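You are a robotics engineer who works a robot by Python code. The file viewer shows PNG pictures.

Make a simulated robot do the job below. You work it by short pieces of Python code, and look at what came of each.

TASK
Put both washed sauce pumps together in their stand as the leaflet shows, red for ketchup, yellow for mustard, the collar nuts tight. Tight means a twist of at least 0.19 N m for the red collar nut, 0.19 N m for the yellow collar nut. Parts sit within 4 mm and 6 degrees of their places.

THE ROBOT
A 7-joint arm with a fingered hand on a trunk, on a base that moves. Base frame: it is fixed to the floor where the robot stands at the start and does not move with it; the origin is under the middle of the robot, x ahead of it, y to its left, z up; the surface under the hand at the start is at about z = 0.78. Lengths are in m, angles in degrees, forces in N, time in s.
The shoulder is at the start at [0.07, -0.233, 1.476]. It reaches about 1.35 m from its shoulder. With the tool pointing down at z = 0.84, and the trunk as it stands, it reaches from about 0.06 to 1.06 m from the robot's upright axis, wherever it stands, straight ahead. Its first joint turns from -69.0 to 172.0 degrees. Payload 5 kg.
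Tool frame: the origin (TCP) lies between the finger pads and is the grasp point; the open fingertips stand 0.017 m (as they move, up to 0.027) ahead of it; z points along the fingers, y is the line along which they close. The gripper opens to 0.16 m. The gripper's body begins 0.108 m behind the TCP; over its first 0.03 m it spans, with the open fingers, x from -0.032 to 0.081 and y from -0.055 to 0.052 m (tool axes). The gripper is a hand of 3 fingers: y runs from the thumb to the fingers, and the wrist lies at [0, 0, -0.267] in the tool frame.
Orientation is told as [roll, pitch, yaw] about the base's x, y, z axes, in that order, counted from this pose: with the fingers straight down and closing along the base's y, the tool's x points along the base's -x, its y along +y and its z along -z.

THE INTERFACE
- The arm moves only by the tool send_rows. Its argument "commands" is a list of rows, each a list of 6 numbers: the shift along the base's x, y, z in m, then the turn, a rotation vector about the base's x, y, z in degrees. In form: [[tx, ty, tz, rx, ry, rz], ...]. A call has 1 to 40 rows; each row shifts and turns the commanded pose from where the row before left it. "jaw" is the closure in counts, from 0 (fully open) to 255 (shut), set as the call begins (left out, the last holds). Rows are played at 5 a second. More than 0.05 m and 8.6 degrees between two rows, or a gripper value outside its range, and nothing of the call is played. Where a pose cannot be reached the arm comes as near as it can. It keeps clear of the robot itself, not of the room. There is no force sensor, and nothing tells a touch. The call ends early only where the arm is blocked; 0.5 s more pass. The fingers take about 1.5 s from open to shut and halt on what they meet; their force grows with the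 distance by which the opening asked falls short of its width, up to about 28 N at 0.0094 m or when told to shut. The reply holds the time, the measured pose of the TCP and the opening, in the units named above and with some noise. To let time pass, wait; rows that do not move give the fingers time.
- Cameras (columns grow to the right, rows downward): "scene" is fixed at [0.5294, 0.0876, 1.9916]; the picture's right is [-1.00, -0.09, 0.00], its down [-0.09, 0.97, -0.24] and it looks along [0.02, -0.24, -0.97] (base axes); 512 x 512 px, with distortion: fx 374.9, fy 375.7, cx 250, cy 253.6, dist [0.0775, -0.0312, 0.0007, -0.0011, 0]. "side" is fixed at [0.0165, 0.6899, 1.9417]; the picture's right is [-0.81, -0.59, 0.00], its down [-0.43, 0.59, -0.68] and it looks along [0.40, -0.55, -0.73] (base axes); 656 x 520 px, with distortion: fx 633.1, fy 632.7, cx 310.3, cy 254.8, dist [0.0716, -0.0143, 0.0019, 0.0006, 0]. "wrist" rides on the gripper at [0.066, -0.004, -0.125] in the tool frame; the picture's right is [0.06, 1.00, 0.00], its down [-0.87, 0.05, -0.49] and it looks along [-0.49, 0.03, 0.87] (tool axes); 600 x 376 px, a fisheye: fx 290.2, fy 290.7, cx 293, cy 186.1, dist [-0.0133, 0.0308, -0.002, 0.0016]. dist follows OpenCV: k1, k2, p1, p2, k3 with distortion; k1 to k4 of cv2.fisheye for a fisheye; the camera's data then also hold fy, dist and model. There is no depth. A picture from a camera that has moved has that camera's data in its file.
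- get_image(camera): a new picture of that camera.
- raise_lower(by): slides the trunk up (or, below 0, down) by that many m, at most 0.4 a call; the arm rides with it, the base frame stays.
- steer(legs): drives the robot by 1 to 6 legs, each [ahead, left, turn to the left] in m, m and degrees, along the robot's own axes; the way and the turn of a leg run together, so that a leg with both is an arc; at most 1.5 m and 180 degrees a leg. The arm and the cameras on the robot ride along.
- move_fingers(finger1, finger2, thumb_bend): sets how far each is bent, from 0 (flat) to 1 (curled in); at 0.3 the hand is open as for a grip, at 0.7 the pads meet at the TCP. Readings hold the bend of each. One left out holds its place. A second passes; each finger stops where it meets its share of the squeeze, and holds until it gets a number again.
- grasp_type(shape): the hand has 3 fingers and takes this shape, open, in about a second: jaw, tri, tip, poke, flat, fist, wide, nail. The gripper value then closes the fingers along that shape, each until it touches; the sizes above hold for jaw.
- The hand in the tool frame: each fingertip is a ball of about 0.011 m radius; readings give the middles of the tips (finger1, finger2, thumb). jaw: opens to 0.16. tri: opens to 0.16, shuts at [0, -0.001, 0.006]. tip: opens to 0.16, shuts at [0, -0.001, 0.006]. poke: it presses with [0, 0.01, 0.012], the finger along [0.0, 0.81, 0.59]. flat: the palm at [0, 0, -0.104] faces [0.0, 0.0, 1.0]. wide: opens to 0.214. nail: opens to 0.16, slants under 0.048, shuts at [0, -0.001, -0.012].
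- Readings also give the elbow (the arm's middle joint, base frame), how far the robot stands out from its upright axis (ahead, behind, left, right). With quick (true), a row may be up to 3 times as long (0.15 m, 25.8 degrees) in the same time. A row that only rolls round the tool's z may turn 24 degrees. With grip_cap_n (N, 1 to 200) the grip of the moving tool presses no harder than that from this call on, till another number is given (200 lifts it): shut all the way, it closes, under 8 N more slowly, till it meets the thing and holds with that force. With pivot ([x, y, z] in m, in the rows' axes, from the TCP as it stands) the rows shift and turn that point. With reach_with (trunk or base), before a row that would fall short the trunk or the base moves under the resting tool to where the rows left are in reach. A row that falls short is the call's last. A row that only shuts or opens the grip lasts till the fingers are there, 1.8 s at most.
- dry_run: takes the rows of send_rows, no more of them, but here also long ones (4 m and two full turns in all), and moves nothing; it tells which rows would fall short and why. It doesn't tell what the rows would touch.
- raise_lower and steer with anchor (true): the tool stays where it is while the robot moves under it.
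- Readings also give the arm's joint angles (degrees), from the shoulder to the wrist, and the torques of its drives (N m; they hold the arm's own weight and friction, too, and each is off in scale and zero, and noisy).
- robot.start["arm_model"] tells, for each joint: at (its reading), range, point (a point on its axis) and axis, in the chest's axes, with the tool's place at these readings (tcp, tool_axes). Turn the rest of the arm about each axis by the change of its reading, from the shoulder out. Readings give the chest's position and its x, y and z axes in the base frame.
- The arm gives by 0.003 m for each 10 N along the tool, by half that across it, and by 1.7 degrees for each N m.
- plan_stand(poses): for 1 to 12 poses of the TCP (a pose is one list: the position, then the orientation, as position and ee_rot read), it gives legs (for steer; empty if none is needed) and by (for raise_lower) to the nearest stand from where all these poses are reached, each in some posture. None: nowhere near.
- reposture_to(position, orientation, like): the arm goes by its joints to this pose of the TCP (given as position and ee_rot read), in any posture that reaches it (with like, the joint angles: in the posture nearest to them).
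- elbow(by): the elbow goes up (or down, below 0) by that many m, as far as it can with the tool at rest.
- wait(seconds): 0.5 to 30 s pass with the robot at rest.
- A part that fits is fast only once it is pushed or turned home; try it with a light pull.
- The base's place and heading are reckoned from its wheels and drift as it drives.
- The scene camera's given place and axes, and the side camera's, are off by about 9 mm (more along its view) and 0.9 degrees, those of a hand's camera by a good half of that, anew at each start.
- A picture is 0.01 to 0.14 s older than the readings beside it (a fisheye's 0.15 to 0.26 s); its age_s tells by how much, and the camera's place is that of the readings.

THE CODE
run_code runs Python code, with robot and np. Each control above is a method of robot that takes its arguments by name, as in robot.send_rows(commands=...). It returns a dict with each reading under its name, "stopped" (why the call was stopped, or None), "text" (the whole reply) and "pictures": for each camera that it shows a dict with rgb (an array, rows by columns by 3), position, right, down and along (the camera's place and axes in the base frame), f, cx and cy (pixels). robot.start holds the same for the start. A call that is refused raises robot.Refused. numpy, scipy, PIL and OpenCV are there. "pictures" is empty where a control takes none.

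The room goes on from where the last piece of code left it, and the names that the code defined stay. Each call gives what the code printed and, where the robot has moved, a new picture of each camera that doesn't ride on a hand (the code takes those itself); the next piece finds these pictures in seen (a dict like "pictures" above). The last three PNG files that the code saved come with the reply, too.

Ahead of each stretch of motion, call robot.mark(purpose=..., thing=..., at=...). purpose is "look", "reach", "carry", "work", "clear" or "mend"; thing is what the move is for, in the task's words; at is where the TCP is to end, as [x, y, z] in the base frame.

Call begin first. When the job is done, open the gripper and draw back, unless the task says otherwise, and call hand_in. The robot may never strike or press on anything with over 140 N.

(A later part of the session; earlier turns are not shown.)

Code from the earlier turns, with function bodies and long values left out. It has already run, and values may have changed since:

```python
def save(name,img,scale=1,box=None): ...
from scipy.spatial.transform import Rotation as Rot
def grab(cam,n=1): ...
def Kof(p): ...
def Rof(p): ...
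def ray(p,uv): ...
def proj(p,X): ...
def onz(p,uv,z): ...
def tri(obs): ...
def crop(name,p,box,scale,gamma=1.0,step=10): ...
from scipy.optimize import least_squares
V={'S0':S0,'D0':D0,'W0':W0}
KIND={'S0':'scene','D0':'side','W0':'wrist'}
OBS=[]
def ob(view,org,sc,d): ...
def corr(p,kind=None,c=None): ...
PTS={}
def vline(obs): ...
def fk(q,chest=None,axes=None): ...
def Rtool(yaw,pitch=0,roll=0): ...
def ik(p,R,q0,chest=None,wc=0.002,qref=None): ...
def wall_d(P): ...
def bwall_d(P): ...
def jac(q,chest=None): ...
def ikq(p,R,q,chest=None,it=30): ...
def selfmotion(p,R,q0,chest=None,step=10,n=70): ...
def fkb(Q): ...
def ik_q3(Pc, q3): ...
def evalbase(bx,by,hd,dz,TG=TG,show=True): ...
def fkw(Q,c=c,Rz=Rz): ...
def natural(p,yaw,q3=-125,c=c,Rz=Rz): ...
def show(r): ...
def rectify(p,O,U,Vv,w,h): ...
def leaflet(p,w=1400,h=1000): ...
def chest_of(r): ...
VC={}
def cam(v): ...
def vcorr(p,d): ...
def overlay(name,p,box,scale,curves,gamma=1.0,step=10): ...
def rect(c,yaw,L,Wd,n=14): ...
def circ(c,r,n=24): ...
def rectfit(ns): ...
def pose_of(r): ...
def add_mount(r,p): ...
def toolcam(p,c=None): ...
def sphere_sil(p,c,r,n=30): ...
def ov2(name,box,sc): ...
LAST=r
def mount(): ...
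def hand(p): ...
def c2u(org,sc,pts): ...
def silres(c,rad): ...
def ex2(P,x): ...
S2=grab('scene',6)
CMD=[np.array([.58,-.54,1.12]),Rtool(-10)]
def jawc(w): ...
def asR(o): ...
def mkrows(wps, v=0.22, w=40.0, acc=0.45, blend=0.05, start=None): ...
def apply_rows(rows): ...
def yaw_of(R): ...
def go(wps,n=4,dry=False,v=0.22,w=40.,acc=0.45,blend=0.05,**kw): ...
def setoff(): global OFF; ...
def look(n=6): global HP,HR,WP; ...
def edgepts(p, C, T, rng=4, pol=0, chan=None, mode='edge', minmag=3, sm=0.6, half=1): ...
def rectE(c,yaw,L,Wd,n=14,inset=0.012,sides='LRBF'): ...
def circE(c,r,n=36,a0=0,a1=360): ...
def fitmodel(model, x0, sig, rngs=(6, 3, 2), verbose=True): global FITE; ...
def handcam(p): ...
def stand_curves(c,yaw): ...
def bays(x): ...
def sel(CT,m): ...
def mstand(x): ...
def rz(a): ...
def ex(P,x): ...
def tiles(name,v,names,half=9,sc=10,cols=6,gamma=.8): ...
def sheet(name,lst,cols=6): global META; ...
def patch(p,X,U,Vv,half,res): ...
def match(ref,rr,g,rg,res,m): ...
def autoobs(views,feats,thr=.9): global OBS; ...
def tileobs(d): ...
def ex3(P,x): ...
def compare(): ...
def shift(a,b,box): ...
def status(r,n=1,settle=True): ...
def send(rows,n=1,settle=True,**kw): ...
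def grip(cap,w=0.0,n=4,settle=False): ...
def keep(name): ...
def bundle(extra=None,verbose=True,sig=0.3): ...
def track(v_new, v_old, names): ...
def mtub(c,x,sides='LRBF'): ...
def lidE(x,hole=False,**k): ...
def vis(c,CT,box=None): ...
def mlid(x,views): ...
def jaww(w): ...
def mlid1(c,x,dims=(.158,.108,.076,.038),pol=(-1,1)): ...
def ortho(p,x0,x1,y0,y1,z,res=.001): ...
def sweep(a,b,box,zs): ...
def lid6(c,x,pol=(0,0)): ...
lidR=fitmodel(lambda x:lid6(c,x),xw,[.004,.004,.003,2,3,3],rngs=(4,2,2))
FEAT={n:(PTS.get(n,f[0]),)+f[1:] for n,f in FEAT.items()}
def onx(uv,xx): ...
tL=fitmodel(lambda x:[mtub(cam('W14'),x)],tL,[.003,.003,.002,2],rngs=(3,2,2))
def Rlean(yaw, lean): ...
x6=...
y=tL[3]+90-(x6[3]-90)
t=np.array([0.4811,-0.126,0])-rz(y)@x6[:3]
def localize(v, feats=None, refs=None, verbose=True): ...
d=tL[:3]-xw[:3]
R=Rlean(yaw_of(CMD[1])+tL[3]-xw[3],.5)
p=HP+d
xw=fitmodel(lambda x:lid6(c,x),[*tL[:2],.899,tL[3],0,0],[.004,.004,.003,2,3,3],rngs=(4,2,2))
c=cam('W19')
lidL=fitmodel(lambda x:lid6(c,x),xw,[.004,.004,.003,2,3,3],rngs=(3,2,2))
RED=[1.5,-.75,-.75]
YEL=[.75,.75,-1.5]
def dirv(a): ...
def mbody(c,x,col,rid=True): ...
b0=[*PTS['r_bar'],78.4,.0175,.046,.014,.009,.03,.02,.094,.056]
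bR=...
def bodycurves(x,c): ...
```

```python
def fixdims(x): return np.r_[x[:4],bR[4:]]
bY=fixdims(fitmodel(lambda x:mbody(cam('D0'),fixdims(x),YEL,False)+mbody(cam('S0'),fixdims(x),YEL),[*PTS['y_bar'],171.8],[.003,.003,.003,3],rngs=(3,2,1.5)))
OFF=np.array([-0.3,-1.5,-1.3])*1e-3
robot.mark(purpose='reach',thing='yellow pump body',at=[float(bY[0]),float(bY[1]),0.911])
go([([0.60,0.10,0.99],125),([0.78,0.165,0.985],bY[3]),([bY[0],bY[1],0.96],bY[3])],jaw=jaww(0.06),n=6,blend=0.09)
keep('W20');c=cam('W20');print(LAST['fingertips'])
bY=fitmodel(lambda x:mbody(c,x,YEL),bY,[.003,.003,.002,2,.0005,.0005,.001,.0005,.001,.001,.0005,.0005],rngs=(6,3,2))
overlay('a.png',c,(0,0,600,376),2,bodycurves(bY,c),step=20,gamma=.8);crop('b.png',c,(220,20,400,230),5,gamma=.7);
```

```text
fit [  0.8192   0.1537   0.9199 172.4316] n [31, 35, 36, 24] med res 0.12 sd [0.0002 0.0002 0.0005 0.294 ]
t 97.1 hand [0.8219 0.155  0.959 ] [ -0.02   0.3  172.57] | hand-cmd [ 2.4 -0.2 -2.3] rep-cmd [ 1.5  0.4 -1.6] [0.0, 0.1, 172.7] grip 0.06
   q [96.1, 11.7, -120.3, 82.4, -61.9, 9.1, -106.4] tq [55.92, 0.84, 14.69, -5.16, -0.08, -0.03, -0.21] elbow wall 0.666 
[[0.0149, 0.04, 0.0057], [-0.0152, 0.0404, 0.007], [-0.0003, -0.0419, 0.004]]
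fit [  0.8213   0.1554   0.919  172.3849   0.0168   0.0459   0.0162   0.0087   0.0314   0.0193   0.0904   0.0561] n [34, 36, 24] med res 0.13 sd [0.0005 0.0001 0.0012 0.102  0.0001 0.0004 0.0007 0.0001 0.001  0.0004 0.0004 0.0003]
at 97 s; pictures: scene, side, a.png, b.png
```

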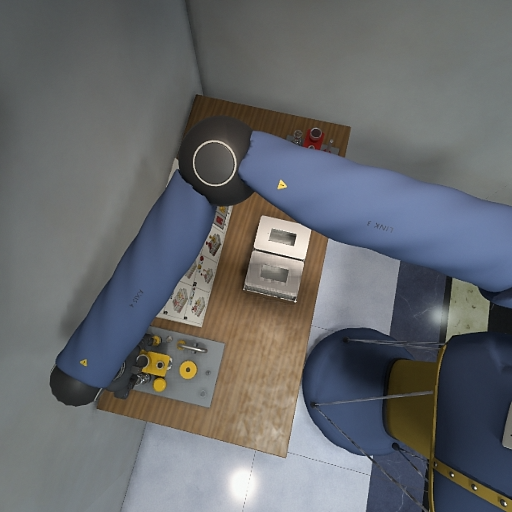

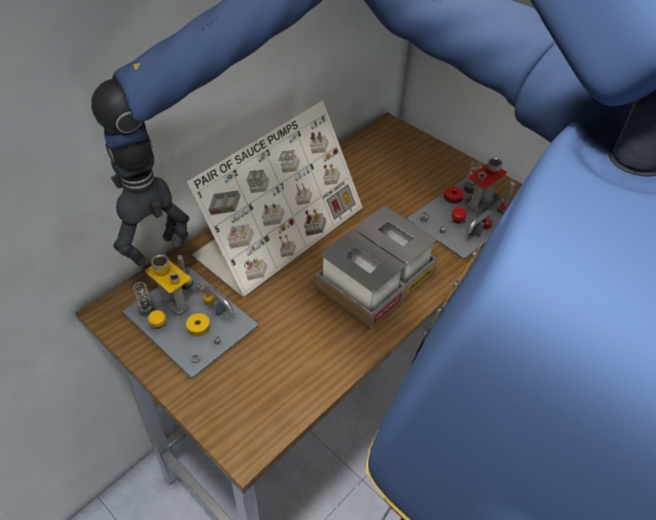

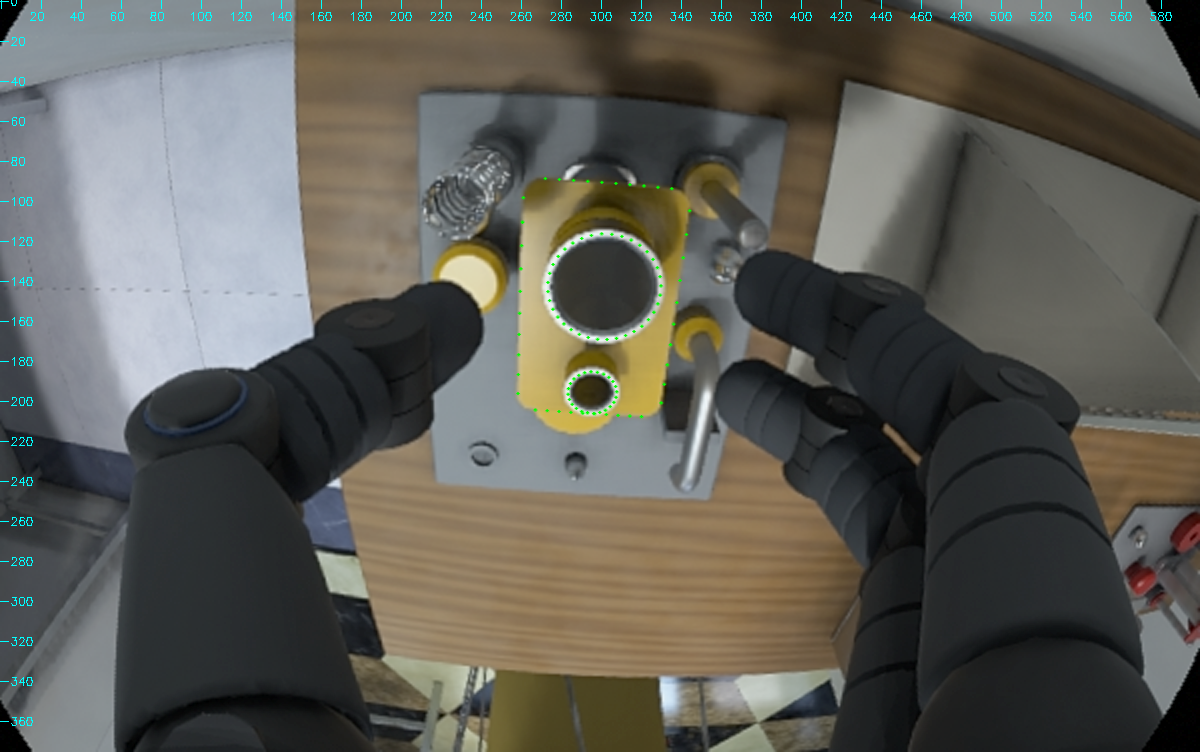

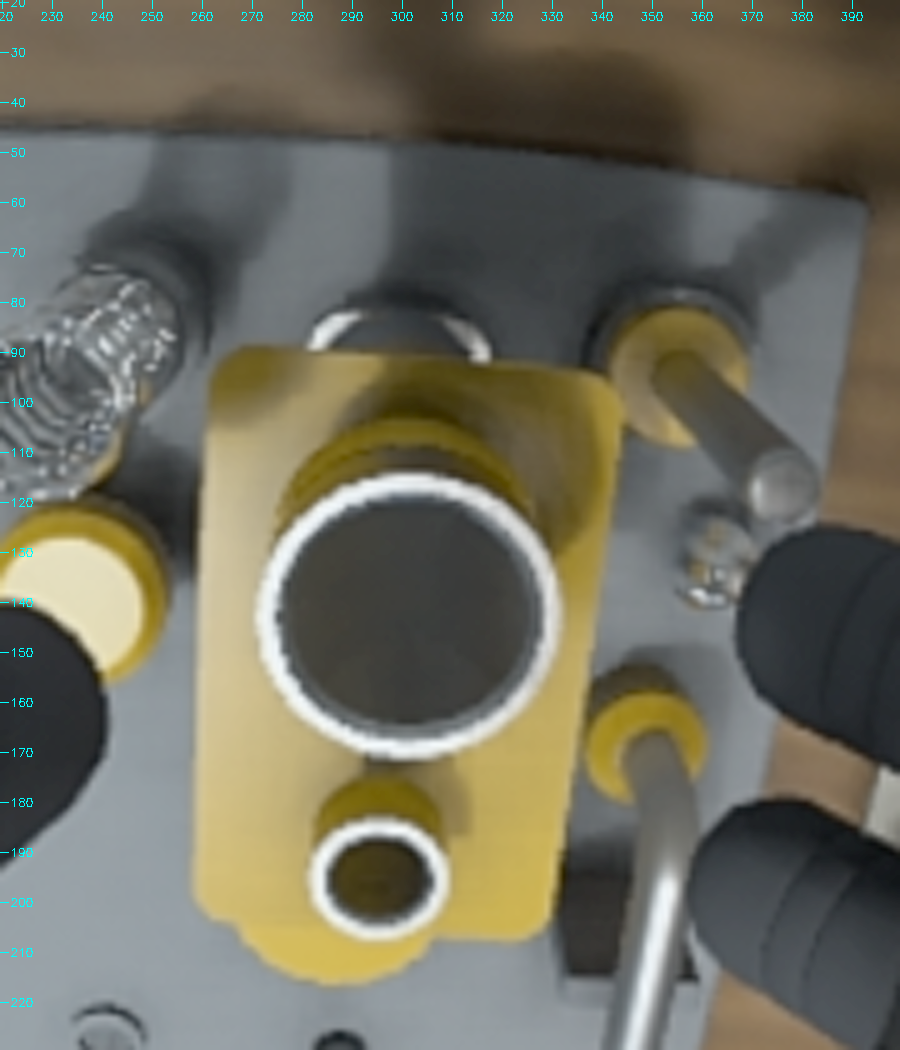

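```python
BD=bY[4:].copy()
setoff()
go([([bY[0],bY[1],0.9098],bY[3])],v=0.08,n=6,jaw=jaww(0.056))
keep('W21');c=cam('W21')
def fix2(x): return np.r_[x[:4],BD]
b1=fitmodel(lambda x:mbody(c,np.r_[x,BD],YEL),bY[:4],[.003,.003,.002,2],rngs=(6,3,2))
print('barrel in hand',rz(-yaw_of(HR))@(b1[:3]-HP))
overlay('a.png',c,(180,30,420,280),4,bodycurves(fix2(b1),c),gamma=.7);
```

```text
t 98.7 hand [0.8202 0.1545 0.9099] [ -0.01   0.28 172.52] | hand-cmd [ 1.2 -1.1 -2.2] rep-cmd [ 0.9 -1.8 -0.6] [0.0, 0.1, 172.7] grip 0.0563
   q [92.7, 10.9, -121.5, 80.0, -59.9, 7.3, -107.5] tq [56.73, 1.66, 13.9, -5.36, -0.13, 0.0, -0.34] elbow wall 0.675 
fit [  0.8208   0.1563   0.919  172.428 ] n [37, 36, 24] med res 0.28 sd [0.0001 0.0001 0.0002 0.0923]
barrel in hand [-0.0004 -0.0019  0.0092]
at 99 s; pictures: scene, side, a.png
```

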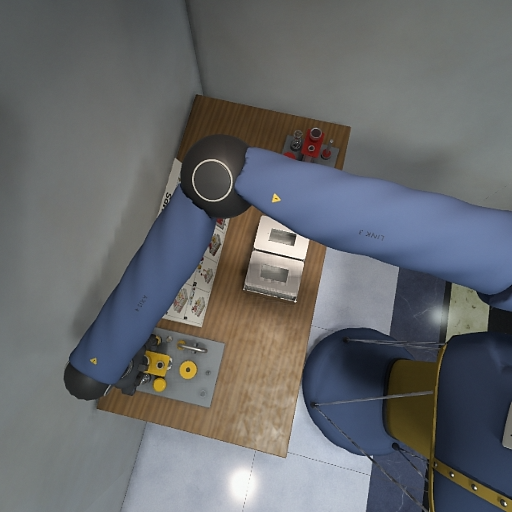

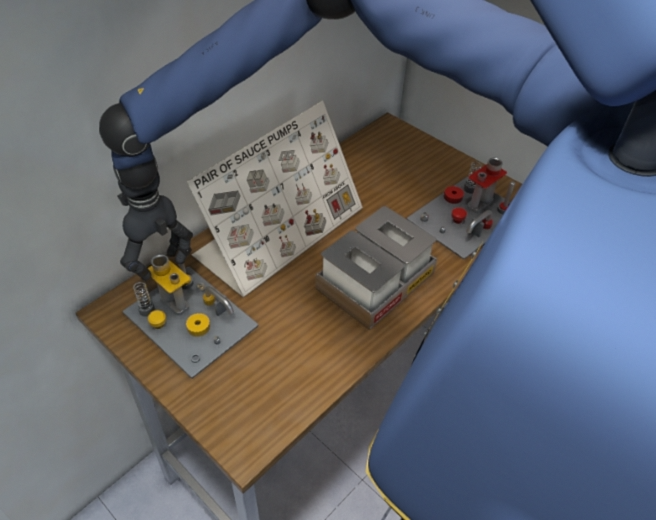

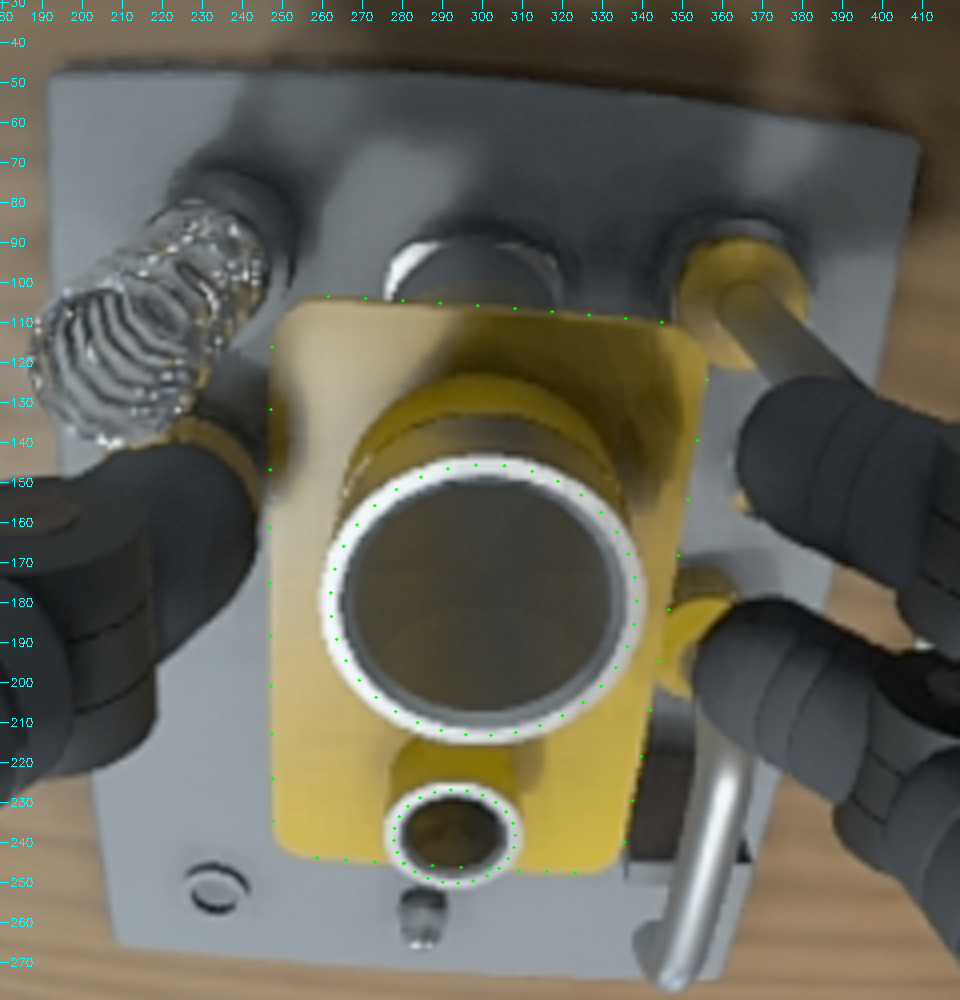

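```python
# dims: rb_out, rb_in, dist, dz_out, ro_out, ro_in, dz_fl, fl_c, L, W
def bodyE(d):
    o=np.array([d[2],0,-d[3]]);f=np.array([d[7],0,-d[6]])
    return [(rectE(f,0,d[8],d[9],n=10,inset=.008),'fl'),(circE([0,0,0],d[0]),-1),(circE([0,0,0],d[1]),1),(circE(o,d[4],24),-1),(circE(o,d[5],24),1)]
def pose6(x):
    x=np.r_[x,0,0][:6];return x[:3],Rot.from_euler('xyz',[x[4],x[5],x[3]],degrees=True).as_matrix()
def mbody2(c,x,d,col):
    t,R=pose6(x)
    return [(c,CT[0]@R.T+t,CT[1]@R.T,dict(pol=-1,minmag=4,chan=col) if k=='fl' else dict(pol=k,minmag=6,chan=[0,.3,.7])) for CT,k in bodyE(d)]
c20,c21=cam('W20'),cam('W21')
z=fitmodel(lambda x:mbody2(c21,x[:4],x[7:],YEL)+mbody2(c20,np.r_[x[:3]+x[4:7],x[3]],x[7:],YEL),[*b1,0,0,0,.018,.0156,.046,.016,.0098,.0076,.031,.019,.09,.056],[.002,.002,.001,1,.001,.001,.0007]+[.001]*10,rngs=(2,1.5,1.5))
BD2=z[7:];b1=z[:4]
send([[0]*6]*2,settle=False,jaw=255,grip_cap_n=28,n=6);print(LAST['fingertips'])
hc=handcam(WP);bh0=fitmodel(lambda x:mbody2(hc,x,BD2,YEL),[0,-.002,.009,0,0,0],[.003,.003,.002,2,2,2],rngs=(6,3,2))
WPg=WP
overlay('a.png',hc,(180,30,420,280),4,[m[1] for m in mbody2(hc,bh0,BD2,YEL)],gamma=.7);
```

```text
fit [  0.8206   0.1564   0.9191 172.3882   0.0007  -0.0009   0.0002   0.0179   0.0157   0.0458   0.0163   0.0099   0.0075   0.031    0.019    0.0904   0.0559] n [37, 36, 36, 24, 24, 33, 36, 36, 24, 24] med res 0.10 sd [0.0004 0.     0.0007 0.0506 0.0001 0.     0.0003 0.0001 0.0001 0.0004 0.0004 0.0001 0.0001 0.0005 0.0003 0.0006 0.0003]
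t 100.6 hand [0.8201 0.1545 0.9097] [  0.01   0.28 172.52] | hand-cmd [ 1.2 -1.1 -2.4] rep-cmd [ 1.  -1.7 -0.8] [0.1, 0.1, 172.7] grip 0.0263
   q [92.7, 10.9, -121.6, 79.9, -59.9, 7.3, -107.5] tq [55.51, 0.95, 15.31, -5.68, -0.23, 0.17, -0.25] elbow wall 0.675 
[[0.0153, 0.0197, 0.0071], [-0.0155, 0.0213, 0.0055], [-0.0004, -0.0267, 0.0055]]
fit [-0.     -0.0016  0.0093 -0.3819 -0.0693 -0.2349] n [29, 36, 36, 24, 24] med res 0.10 sd [0.0001 0.     0.0001 0.0826 0.1523 0.0694]
at 101 s; pictures: scene, side, a.png
```

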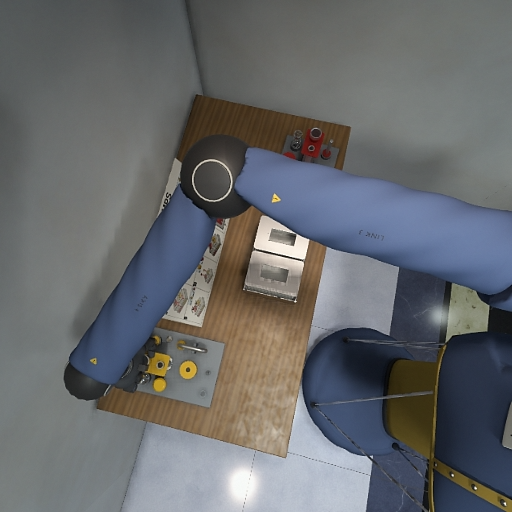

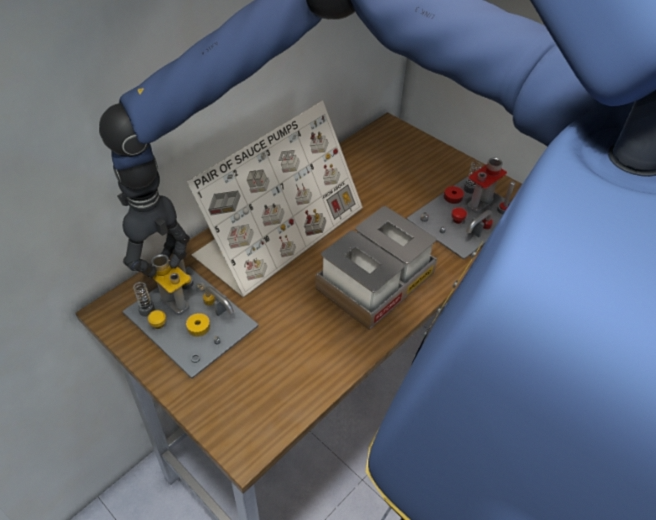

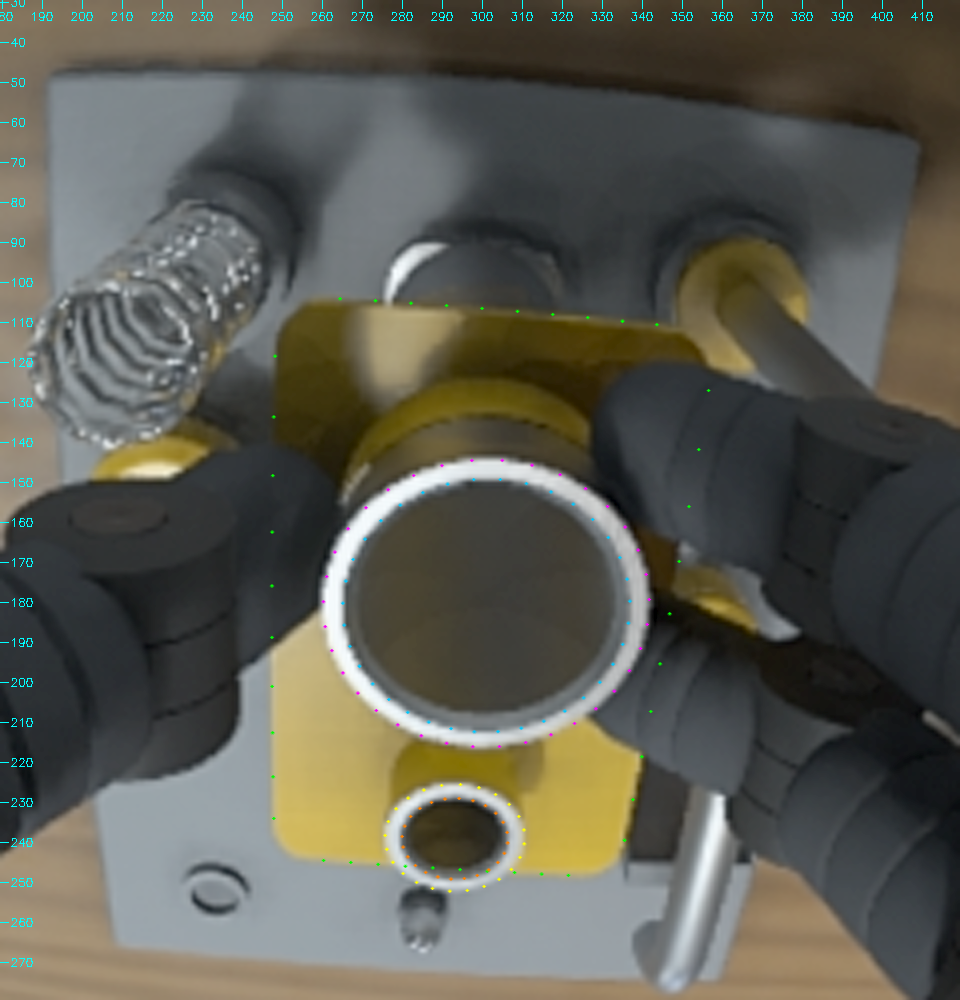

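```python
setoff()
robot.mark(purpose='carry',thing='yellow pump body',at=[0.484,-0.240,0.923])
go([([HP[0],HP[1],0.93],yaw_of(CMD[1]),0.06),([HP[0]-0.003,HP[1],1.0],yaw_of(CMD[1]))],v=0.14,acc=.3,n=6,blend=.01)
keep('W22');print(LAST['fingertips'])
hc=handcam(WP);bh=fitmodel(lambda x:mbody2(hc,x,BD2,YEL),bh0,[.003,.003,.002,2,2,2],rngs=(6,3,2))
overlay('a.png',hc,(180,30,420,280),4,[m[1] for m in mbody2(hc,bh,BD2,YEL)],gamma=.7);
```

```text
t 103.1 hand [0.8175 0.1537 0.9997] [ -0.02   0.04 172.49] | hand-cmd [ 1.6 -1.9 -2.6] rep-cmd [ 0.1 -1.7 -0.9] [0.0, 0.0, 172.6] grip 0.0263
   q [99.0, 12.5, -119.2, 84.8, -63.7, 10.8, -105.4] tq [57.01, 0.13, 16.37, -6.7, -0.11, 0.15, -0.25] elbow wall 0.660 
[[0.0153, 0.0197, 0.0071], [-0.0155, 0.0213, 0.0055], [0.0003, -0.0272, 0.0039]]
fit [ 0.0008 -0.0004  0.0097 -0.0154 -0.8863  2.9975] n [21, 36, 36, 24, 24] med res 0.10 sd [0.0001 0.     0.0001 0.0966 0.1923 0.0772]
at 103 s; pictures: scene, side, a.png
```

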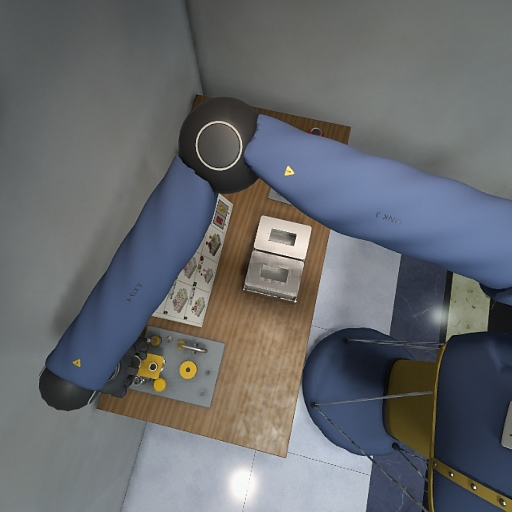

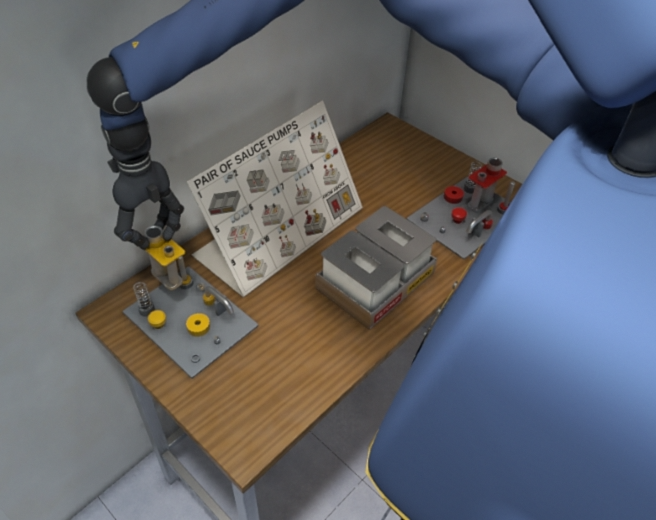

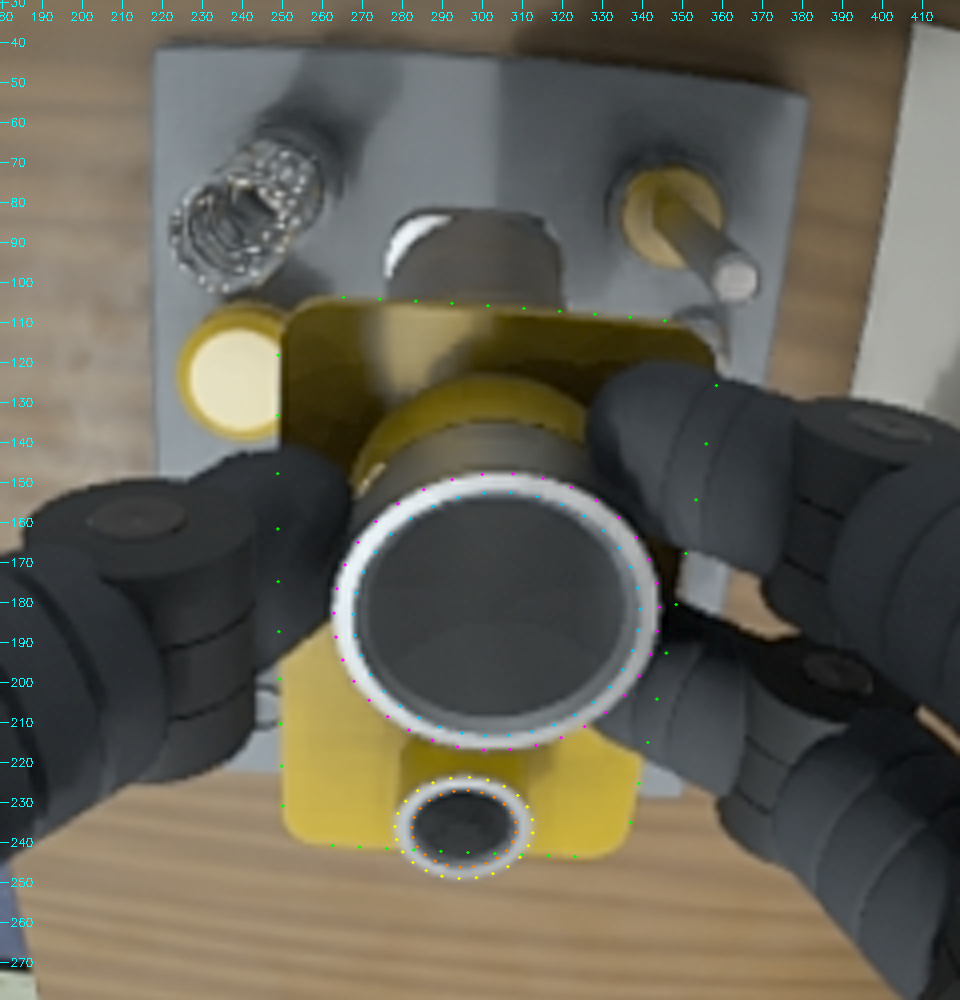

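```python
def footE(xb,hw,rc,z):
    a=np.radians(np.linspace(5,85,6));C=[];N=[]
    for s in (1,-1):
        n=np.c_[-np.cos(a),s*np.sin(a),0*a];C.append(np.array([xb+rc,s*(hw-rc),z])+rc*n);N.append(n)
        C.append(np.c_[xb+rc+np.array([.001,.003]),[s*hw]*2,[z]*2]);N.append([[0,s,0]]*2)
    C.append(np.c_[[xb]*5,np.linspace(-1,1,5)*(hw-rc),[z]*5]);N.append([[-1,0,0]]*5)
    C=np.concatenate(C);N=np.concatenate(N).astype(float);return C,np.array([np.c_[-N[:,1],N[:,0],0*N[:,0]],N])*1e-4
def mfoot(c,x,fd,pol=0):
    t,R=pose6(x);C,T=footE(*fd);return [(c,C@R.T+t,T@R.T,dict(pol=pol,minmag=2))]
FD=[-.018,.018,.010,-.135]
h21=handcam(V['W21']);b21=fitmodel(lambda x:mbody2(h21,x,BD2,YEL),[0,-.002,.009,0,0,-.28],[.003,.003,.002,2,.05,.05],rngs=(3,2))
overlay('a.png',h21,(265,70,335,115),14,[mfoot(h21,b21,FD)[0][1],mfoot(h21,b21,FD[:3]+[-.129])[0][1]],gamma=.6)
z=fitmodel(lambda x:mbody2(hc,x[:6],BD2,YEL)+mfoot(hc,x[:6],[x[6],x[7],x[8],-.135]),[*bh,*FD[:3]],[.003,.003,.002,2,2,2,.002,.002,.004],rngs=(4,2,2))
overlay('b.png',hc,(265,70,335,115),14,[mfoot(hc,z[:6],[*z[6:],-.135])[0][1],mfoot(hc,z[:6],[*z[6:],-.129])[0][1]],gamma=.6);
D22=grab('side',6);crop('c.png',D22,(125,215,215,305),10,gamma=.7);
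```

```text
fit [-0.0002 -0.002   0.0092 -0.1152 -0.007  -0.2904] n [37, 36, 36, 24, 24] med res 0.10 sd [0.0001 0.     0.0001 0.0593 0.0452 0.0419]
fit [ 0.0009 -0.0004  0.0096 -0.142  -0.5915  2.9709 -0.0165  0.0186  0.0133] n [21, 36, 36, 24, 24, 20] med res 0.09 sd [0.0001 0.     0.0001 0.0679 0.0831 0.078  0.0002 0.0003 0.0007]
at 103 s; pictures: a.png, b.png, c.png
```

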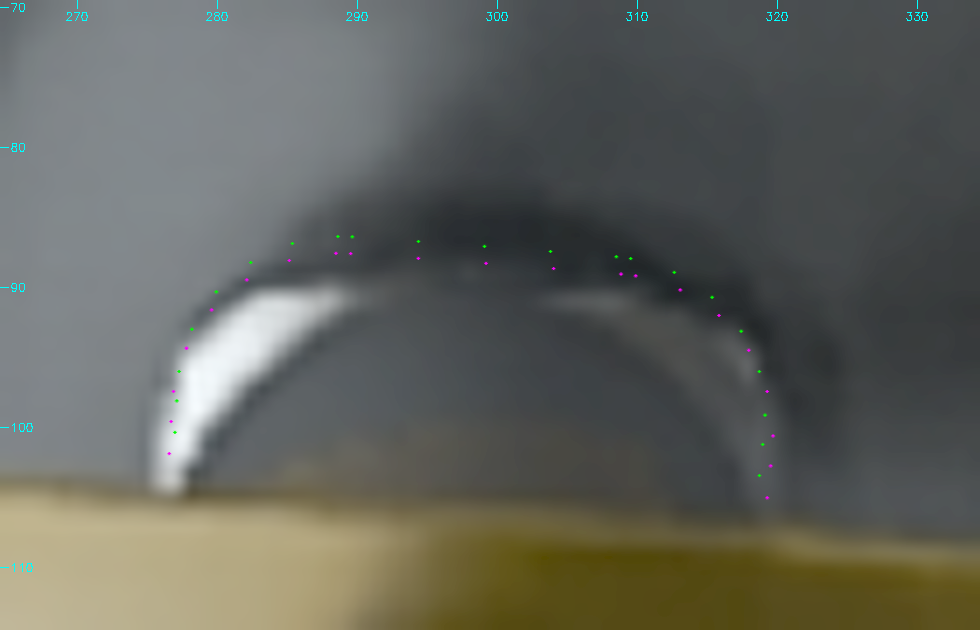

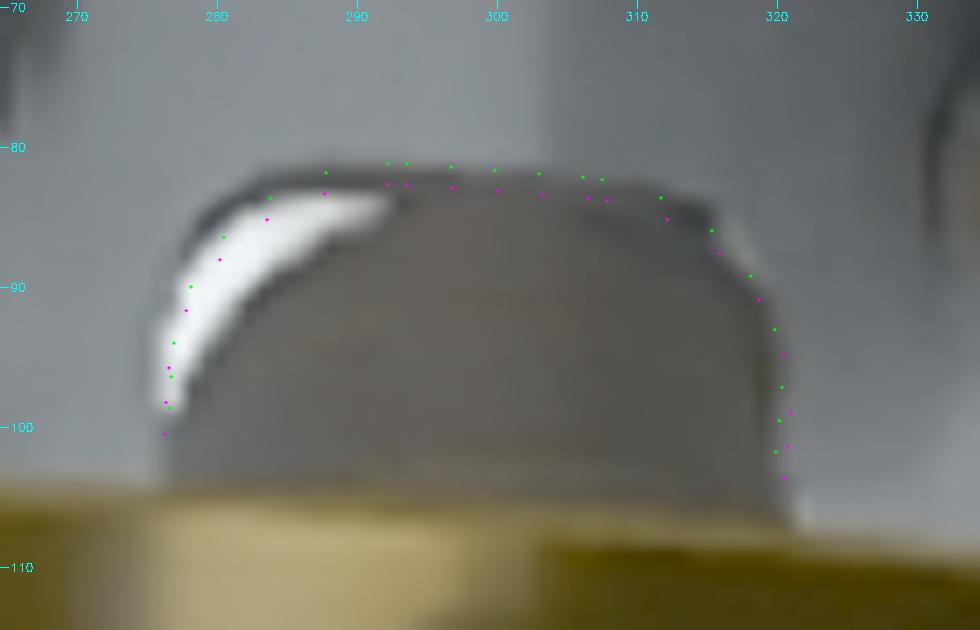

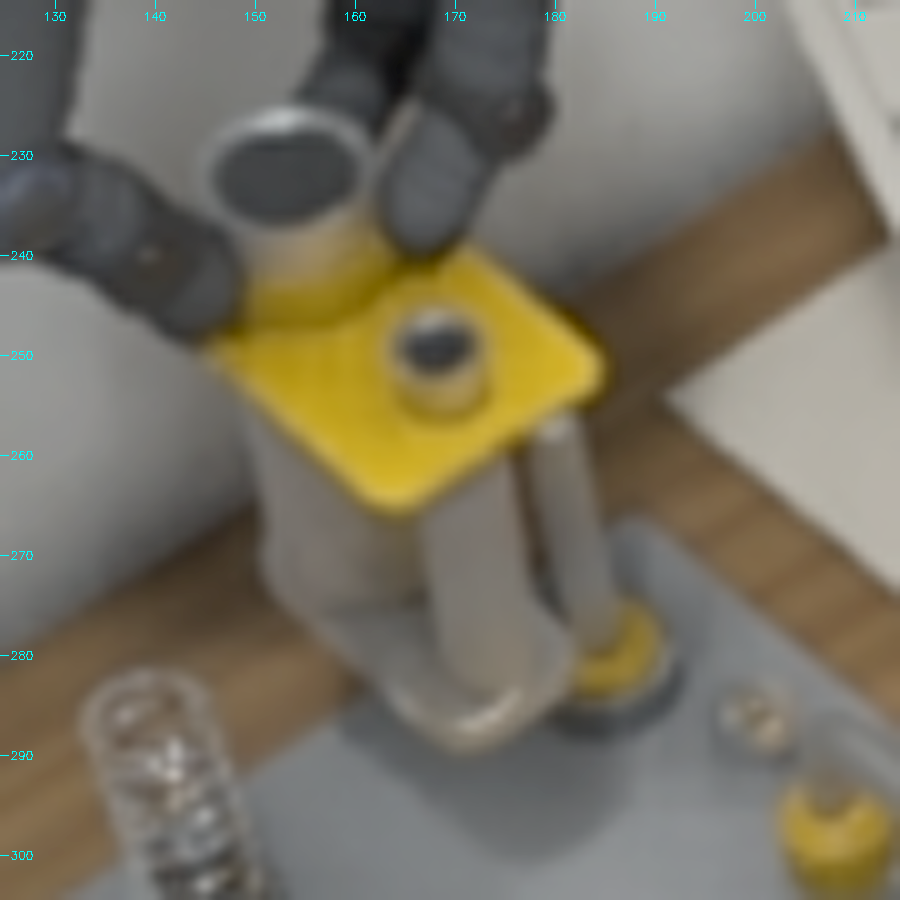

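```python
bh=z[:6].copy();FD=[-.0165,.0183,.011,-.135];FL=np.diag([-1,1,-1.])
def place(tb,Rb,inhand):
    # TCP pose that puts a held part (pose in the hand's level frame) at (tb,Rb)
    t,R=inhand;Rh=Rb@R.T;return np.array(tb)-Rh@t,Rh@FL
lidR=np.r_[0.4655,-0.2380,0.8983,-8.0,0,0]
tb=lidR[:3]-0.019*dirv(lidR[3]+180)+[0,0,.136+.008]
P,R=place(tb,rz(lidR[3]+180),pose6(bh));print(P)
OFF=np.array([0.5,-1.0,-1.8])*1e-3
go([([0.66,0.135,1.05],R),([0.52,-0.08,1.055],R),([P[0],P[1],1.05],R),(P,R,0.05)],v=0.2,acc=.3,n=8,blend=.08)
keep('W23');c=cam('W23');hc=handcam(WP)
bh=fitmodel(lambda x:mbody2(hc,x,BD2,YEL)+mfoot(hc,x,FD),bh,[.003,.003,.002,2,2,2],rngs=(4,2,2))
overlay('a.png',c,(0,0,600,376),2,[rect(lidR[:3],lidR[3],.158,.108),rect(lidR[:3],lidR[3],.076,.038,20),rect(lidL[:3],lidL[3],.158,.108),rect(lidL[:3],lidL[3],.076,.038)],step=20,gamma=.8)
overlay('b.png',hc,(255,55,345,120),12,[mfoot(hc,bh,FD)[0][1]],gamma=.7);
```

```text
[ 0.4846 -0.2412  1.0327]
t 107.8 hand [ 0.4853 -0.2433  1.0331] [  0.51  -2.78 172.29] | hand-cmd [ 1.2 -3.2 -1.4] rep-cmd [ 0.4 -3.6 -0.7] [0.6, -3.0, 172.2] grip 0.0258
   q [112.1, 65.5, -129.4, 127.3, -71.5, -2.3, -119.6] tq [31.98, -11.05, 14.39, -1.22, -0.34, 0.23, -0.3] elbow wall 0.234 
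fit [ 0.0006 -0.0003  0.01    0.1548 -0.7064  3.9551] n [24, 29, 19, 20, 24, 13] med res 0.19 sd [0.0001 0.     0.0001 0.0885 0.0969 0.0817]
at 108 s; pictures: scene, side, a.png, b.png
```

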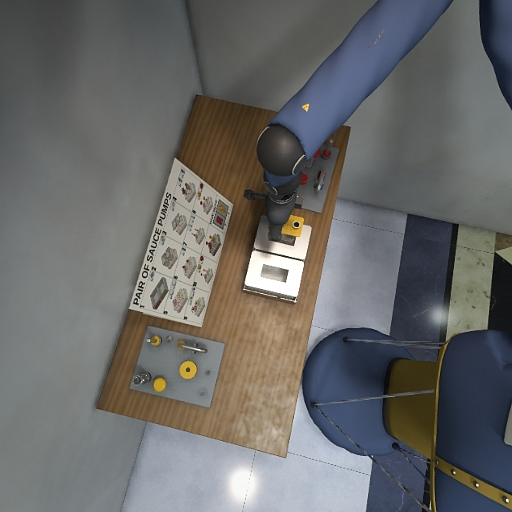

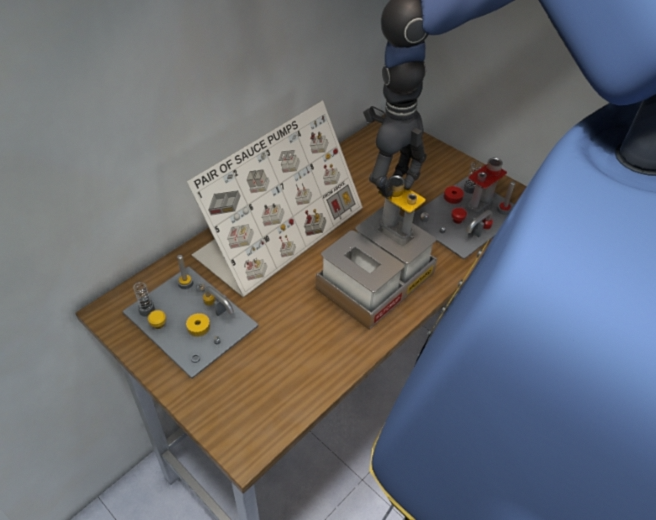

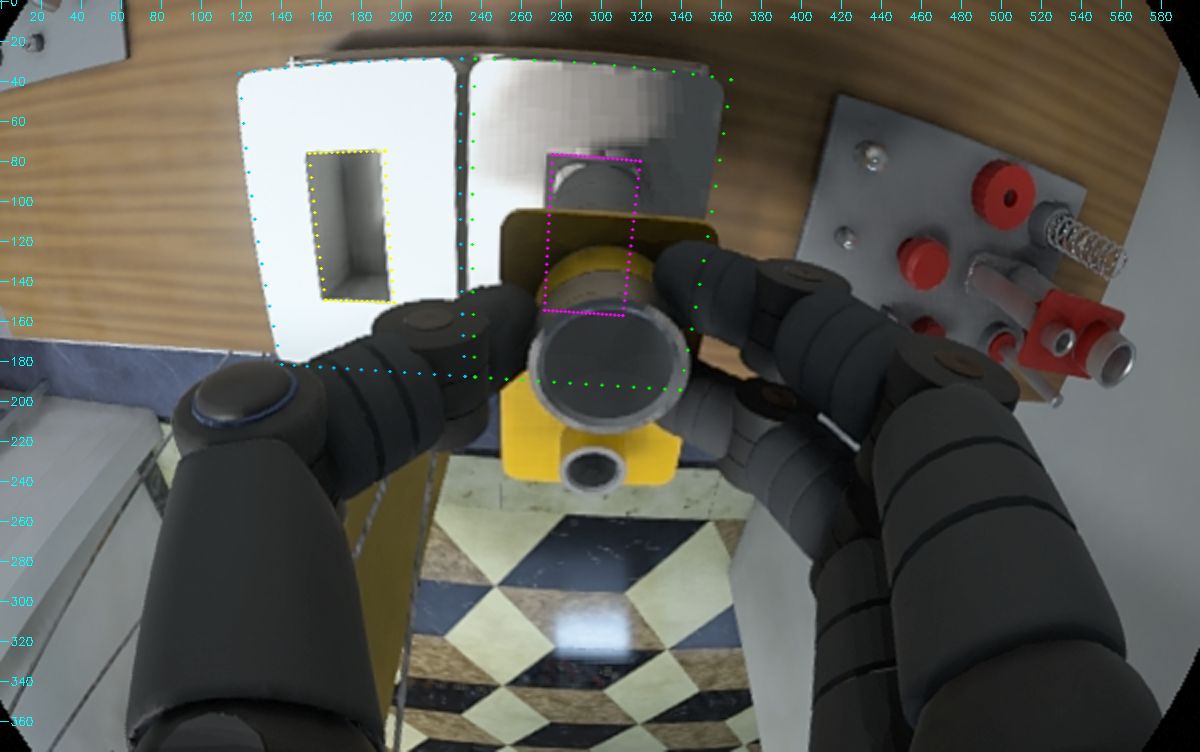

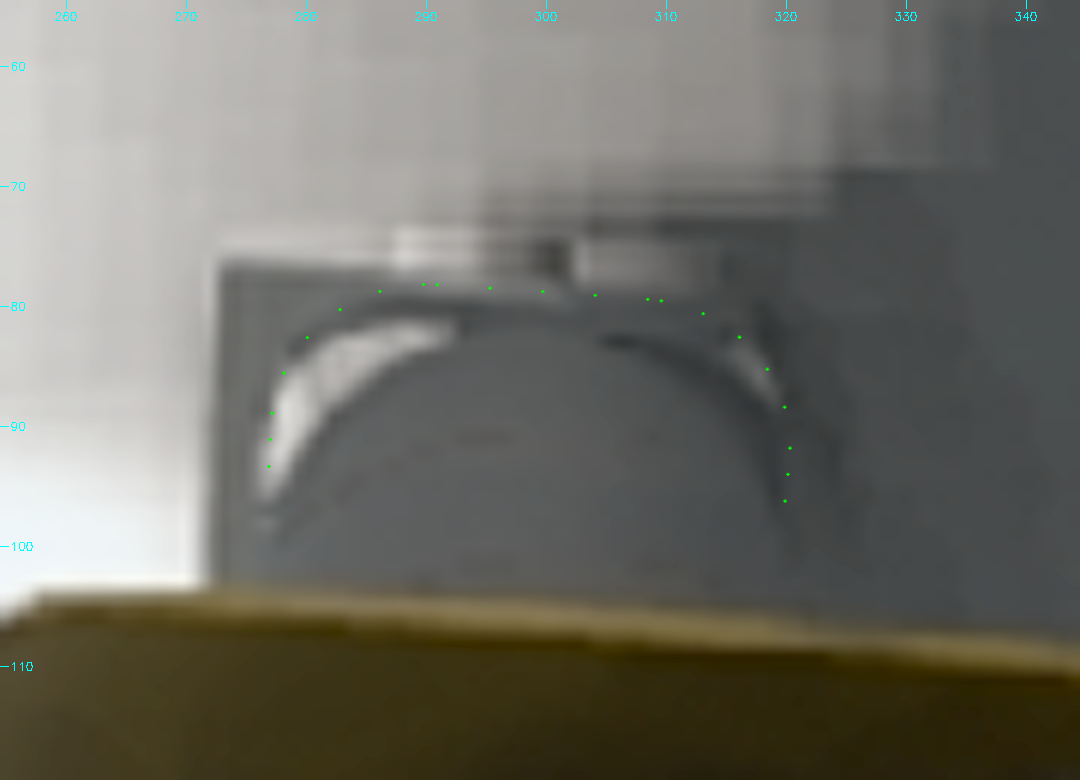

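```python
def lidvis(c,x,outer,hole,pol=(0,0)):
    # chosen sides only; x = centre, yaw (sides named in the stand's frame: B back, F front, L left, R right)
    out=[]
    if outer: out.append((c,*rectE(x[:3],x[3],.158,.108,inset=.014,sides=outer),dict(pol=pol[0],minmag=5)))
    if hole: out.append((c,*rectE(x[:3],x[3],.076,.038,n=10,inset=.004,sides=hole),dict(pol=pol[1],minmag=5)))
    return out
def holeback(c,x,side,n=4):
    C,T=rectE(x[:3],x[3],.076,.038,n=20,inset=.002,sides=side);return [(c,C[-n:],T[:,-n:],dict(pol=0,minmag=4))]
def inworld(x):
    t,R=pose6(x);Rh=HR@FL;return HP+Rh@t,Rh@R
def eul(R): return Rot.from_matrix(R).as_euler('xyz',degrees=True)
lL=fitmodel(lambda x:lidvis(c,x,'LBF','LRBF',(-1,1)),lidL[:4],[.003,.003,.002,1],rngs=(4,2,2))
def mR(x):
    C,T=rectE(x[:3],x[3],.158,.108,inset=.014,sides='L');C2,T2=rectE(x[:3],x[3],.158,.108,inset=.014,sides='R')
    return [(c,C[5:],T[:,5:],dict(pol=-1,minmag=5)),(c,C2[8:],T2[:,8:],dict(pol=0,minmag=3))]+lidvis(c,x,'B','',(-1,0))+holeback(c,x,'L',6)+[(c,*sel(rectE(x[:3],x[3],.076,.038,n=14,inset=.002,sides='B'),slice(8,14)),dict(pol=1,minmag=5))]
lR=fitmodel(mR,[*lidR[:2],lL[2],lidR[3]],[.003,.003,.0005,1],rngs=(4,2,2))
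tb,Rb=inworld(bh);foot=tb+Rb@[.019,0,-.135];print('foot',foot,eul(Rb),'foot-hole (back,left,up)',rz(-lR[3])@(foot-lR[:3])*1000)
overlay('a.png',c,(225,20,370,125),8,[rect(lR[:3],lR[3],.158,.108,24),rect(lR[:3],lR[3],.076,.038,24),mfoot(c,np.r_[tb,eul(Rb)[[2,0,1]]],FD)[0][1]],gamma=.8);
```

```text
fit [ 0.4814 -0.1236  0.8979 -7.689 ] n [29, 40] med res 0.11 sd [0.0001 0.0002 0.0003 0.1197]
fit [ 0.4654 -0.2355  0.8977 -8.4078] n [9, 4, 12, 6, 6] med res 0.19 sd [0.0001 0.0002 0.0004 0.21  ]
foot [ 0.4692 -0.2403  0.9078] [ -0.2002   1.1716 172.4798] foot-hole (back,left,up) [ 4.4037 -4.1824 10.0523]
at 108 s; pictures: a.png
```

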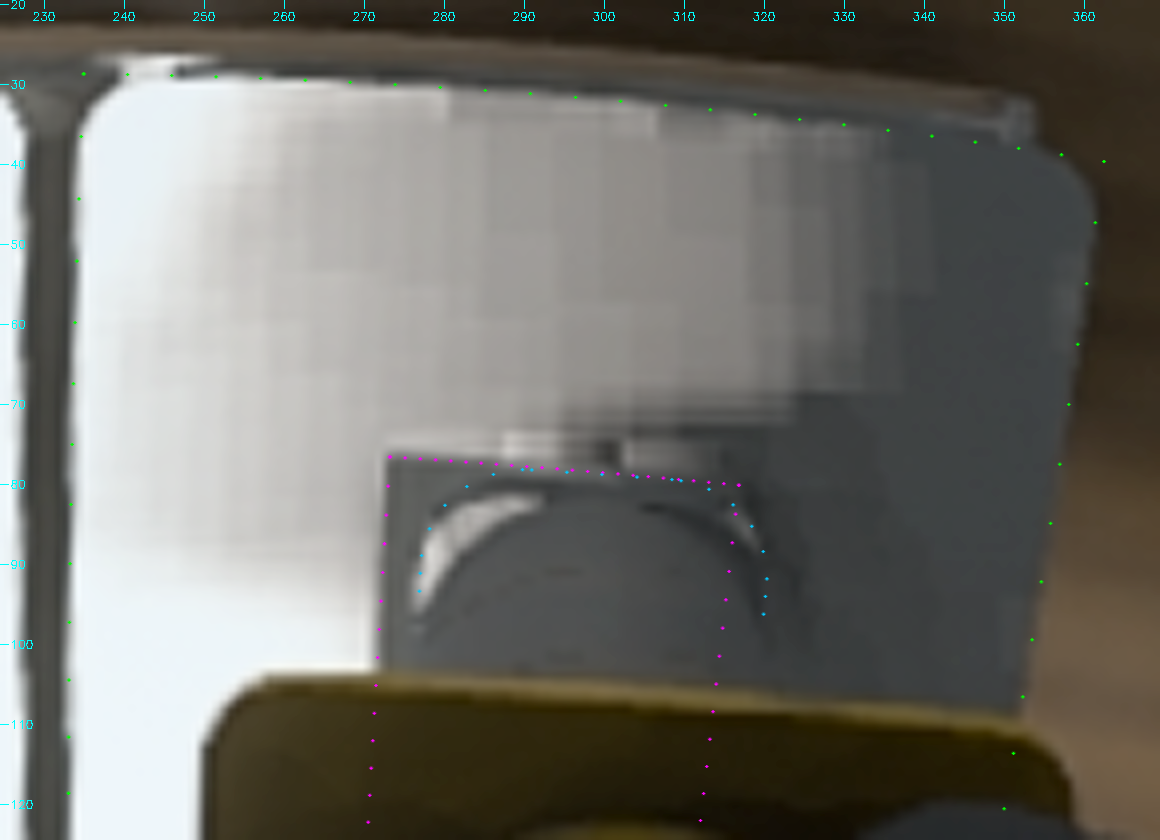

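```python
def nudge(pivot,dp,dR=None,v=0.03,n=8,**kw):
    # move the held part: shift its point 'pivot' by dp and turn it by dR about that point
    dR=np.eye(3) if dR is None else dR
    P=CMD[0]+np.array(dp)+(dR-np.eye(3))@(HP-pivot);R=dR@CMD[1]
    return send(mkrows([(P,R)],v=v,w=12,acc=.15),n,**kw)
Rt=Rot.from_euler('xyz',[0,0.35,171.85],degrees=True).as_matrix()
nudge(foot,rz(lR[3])@[-.0026,.0037,-.0065],Rt@Rb.T)
keep('W24');c=cam('W24');hc=handcam(WP)
lR=fitmodel(mR,[*lR[:2],.898,-8.15],[.003,.003,.0007,.2],rngs=(4,2,2))
bh=fitmodel(lambda x:mbody2(hc,x,BD2,YEL),bh,[.003,.003,.002,2,.2,.2],rngs=(3,2,2))
tb,Rb=inworld(bh);foot=tb+Rb@[.019,0,-.135];print('foot',foot,eul(Rb),'foot-hole (back,left,up)',rz(-lR[3])@(foot-lR[:3])*1000)
overlay('a.png',c,(255,55,345,120),12,[rect(lR[:3],lR[3],.076,.038,24),mfoot(c,np.r_[tb,eul(Rb)[[2,0,1]]],FD)[0][1]],gamma=.8);
```

```text
t 109.1 hand [ 0.485  -0.2383  1.0256] [  0.71  -3.62 171.74] | hand-cmd [ 1.1 -2.2 -2.1] rep-cmd [-0.1 -2.2 -1.6] [0.8, -3.8, 171.6] grip 0.0259
   q [111.0, 64.5, -129.4, 126.9, -71.1, -2.1, -118.5] tq [32.32, -10.88, 15.45, -1.93, -0.23, 0.53, -0.46] elbow wall 0.240 
fit [ 0.4665 -0.2361  0.8982 -8.1989] n [9, 4, 10, 5, 6] med res 0.19 sd [0.0001 0.0001 0.0004 0.1336]
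fit [ 0.0007 -0.0003  0.0098  0.1185 -0.7729  3.9056] n [24, 30, 17, 18, 24] med res 0.11 sd [0.0001 0.     0.0002 0.0983 0.1531 0.0893]
foot [ 0.4668 -0.2351  0.9004] [ -0.07     0.2798 171.9062] foot-hole (back,left,up) [0.1415 0.9928 2.126 ]
at 109 s; pictures: scene, side, a.png
```

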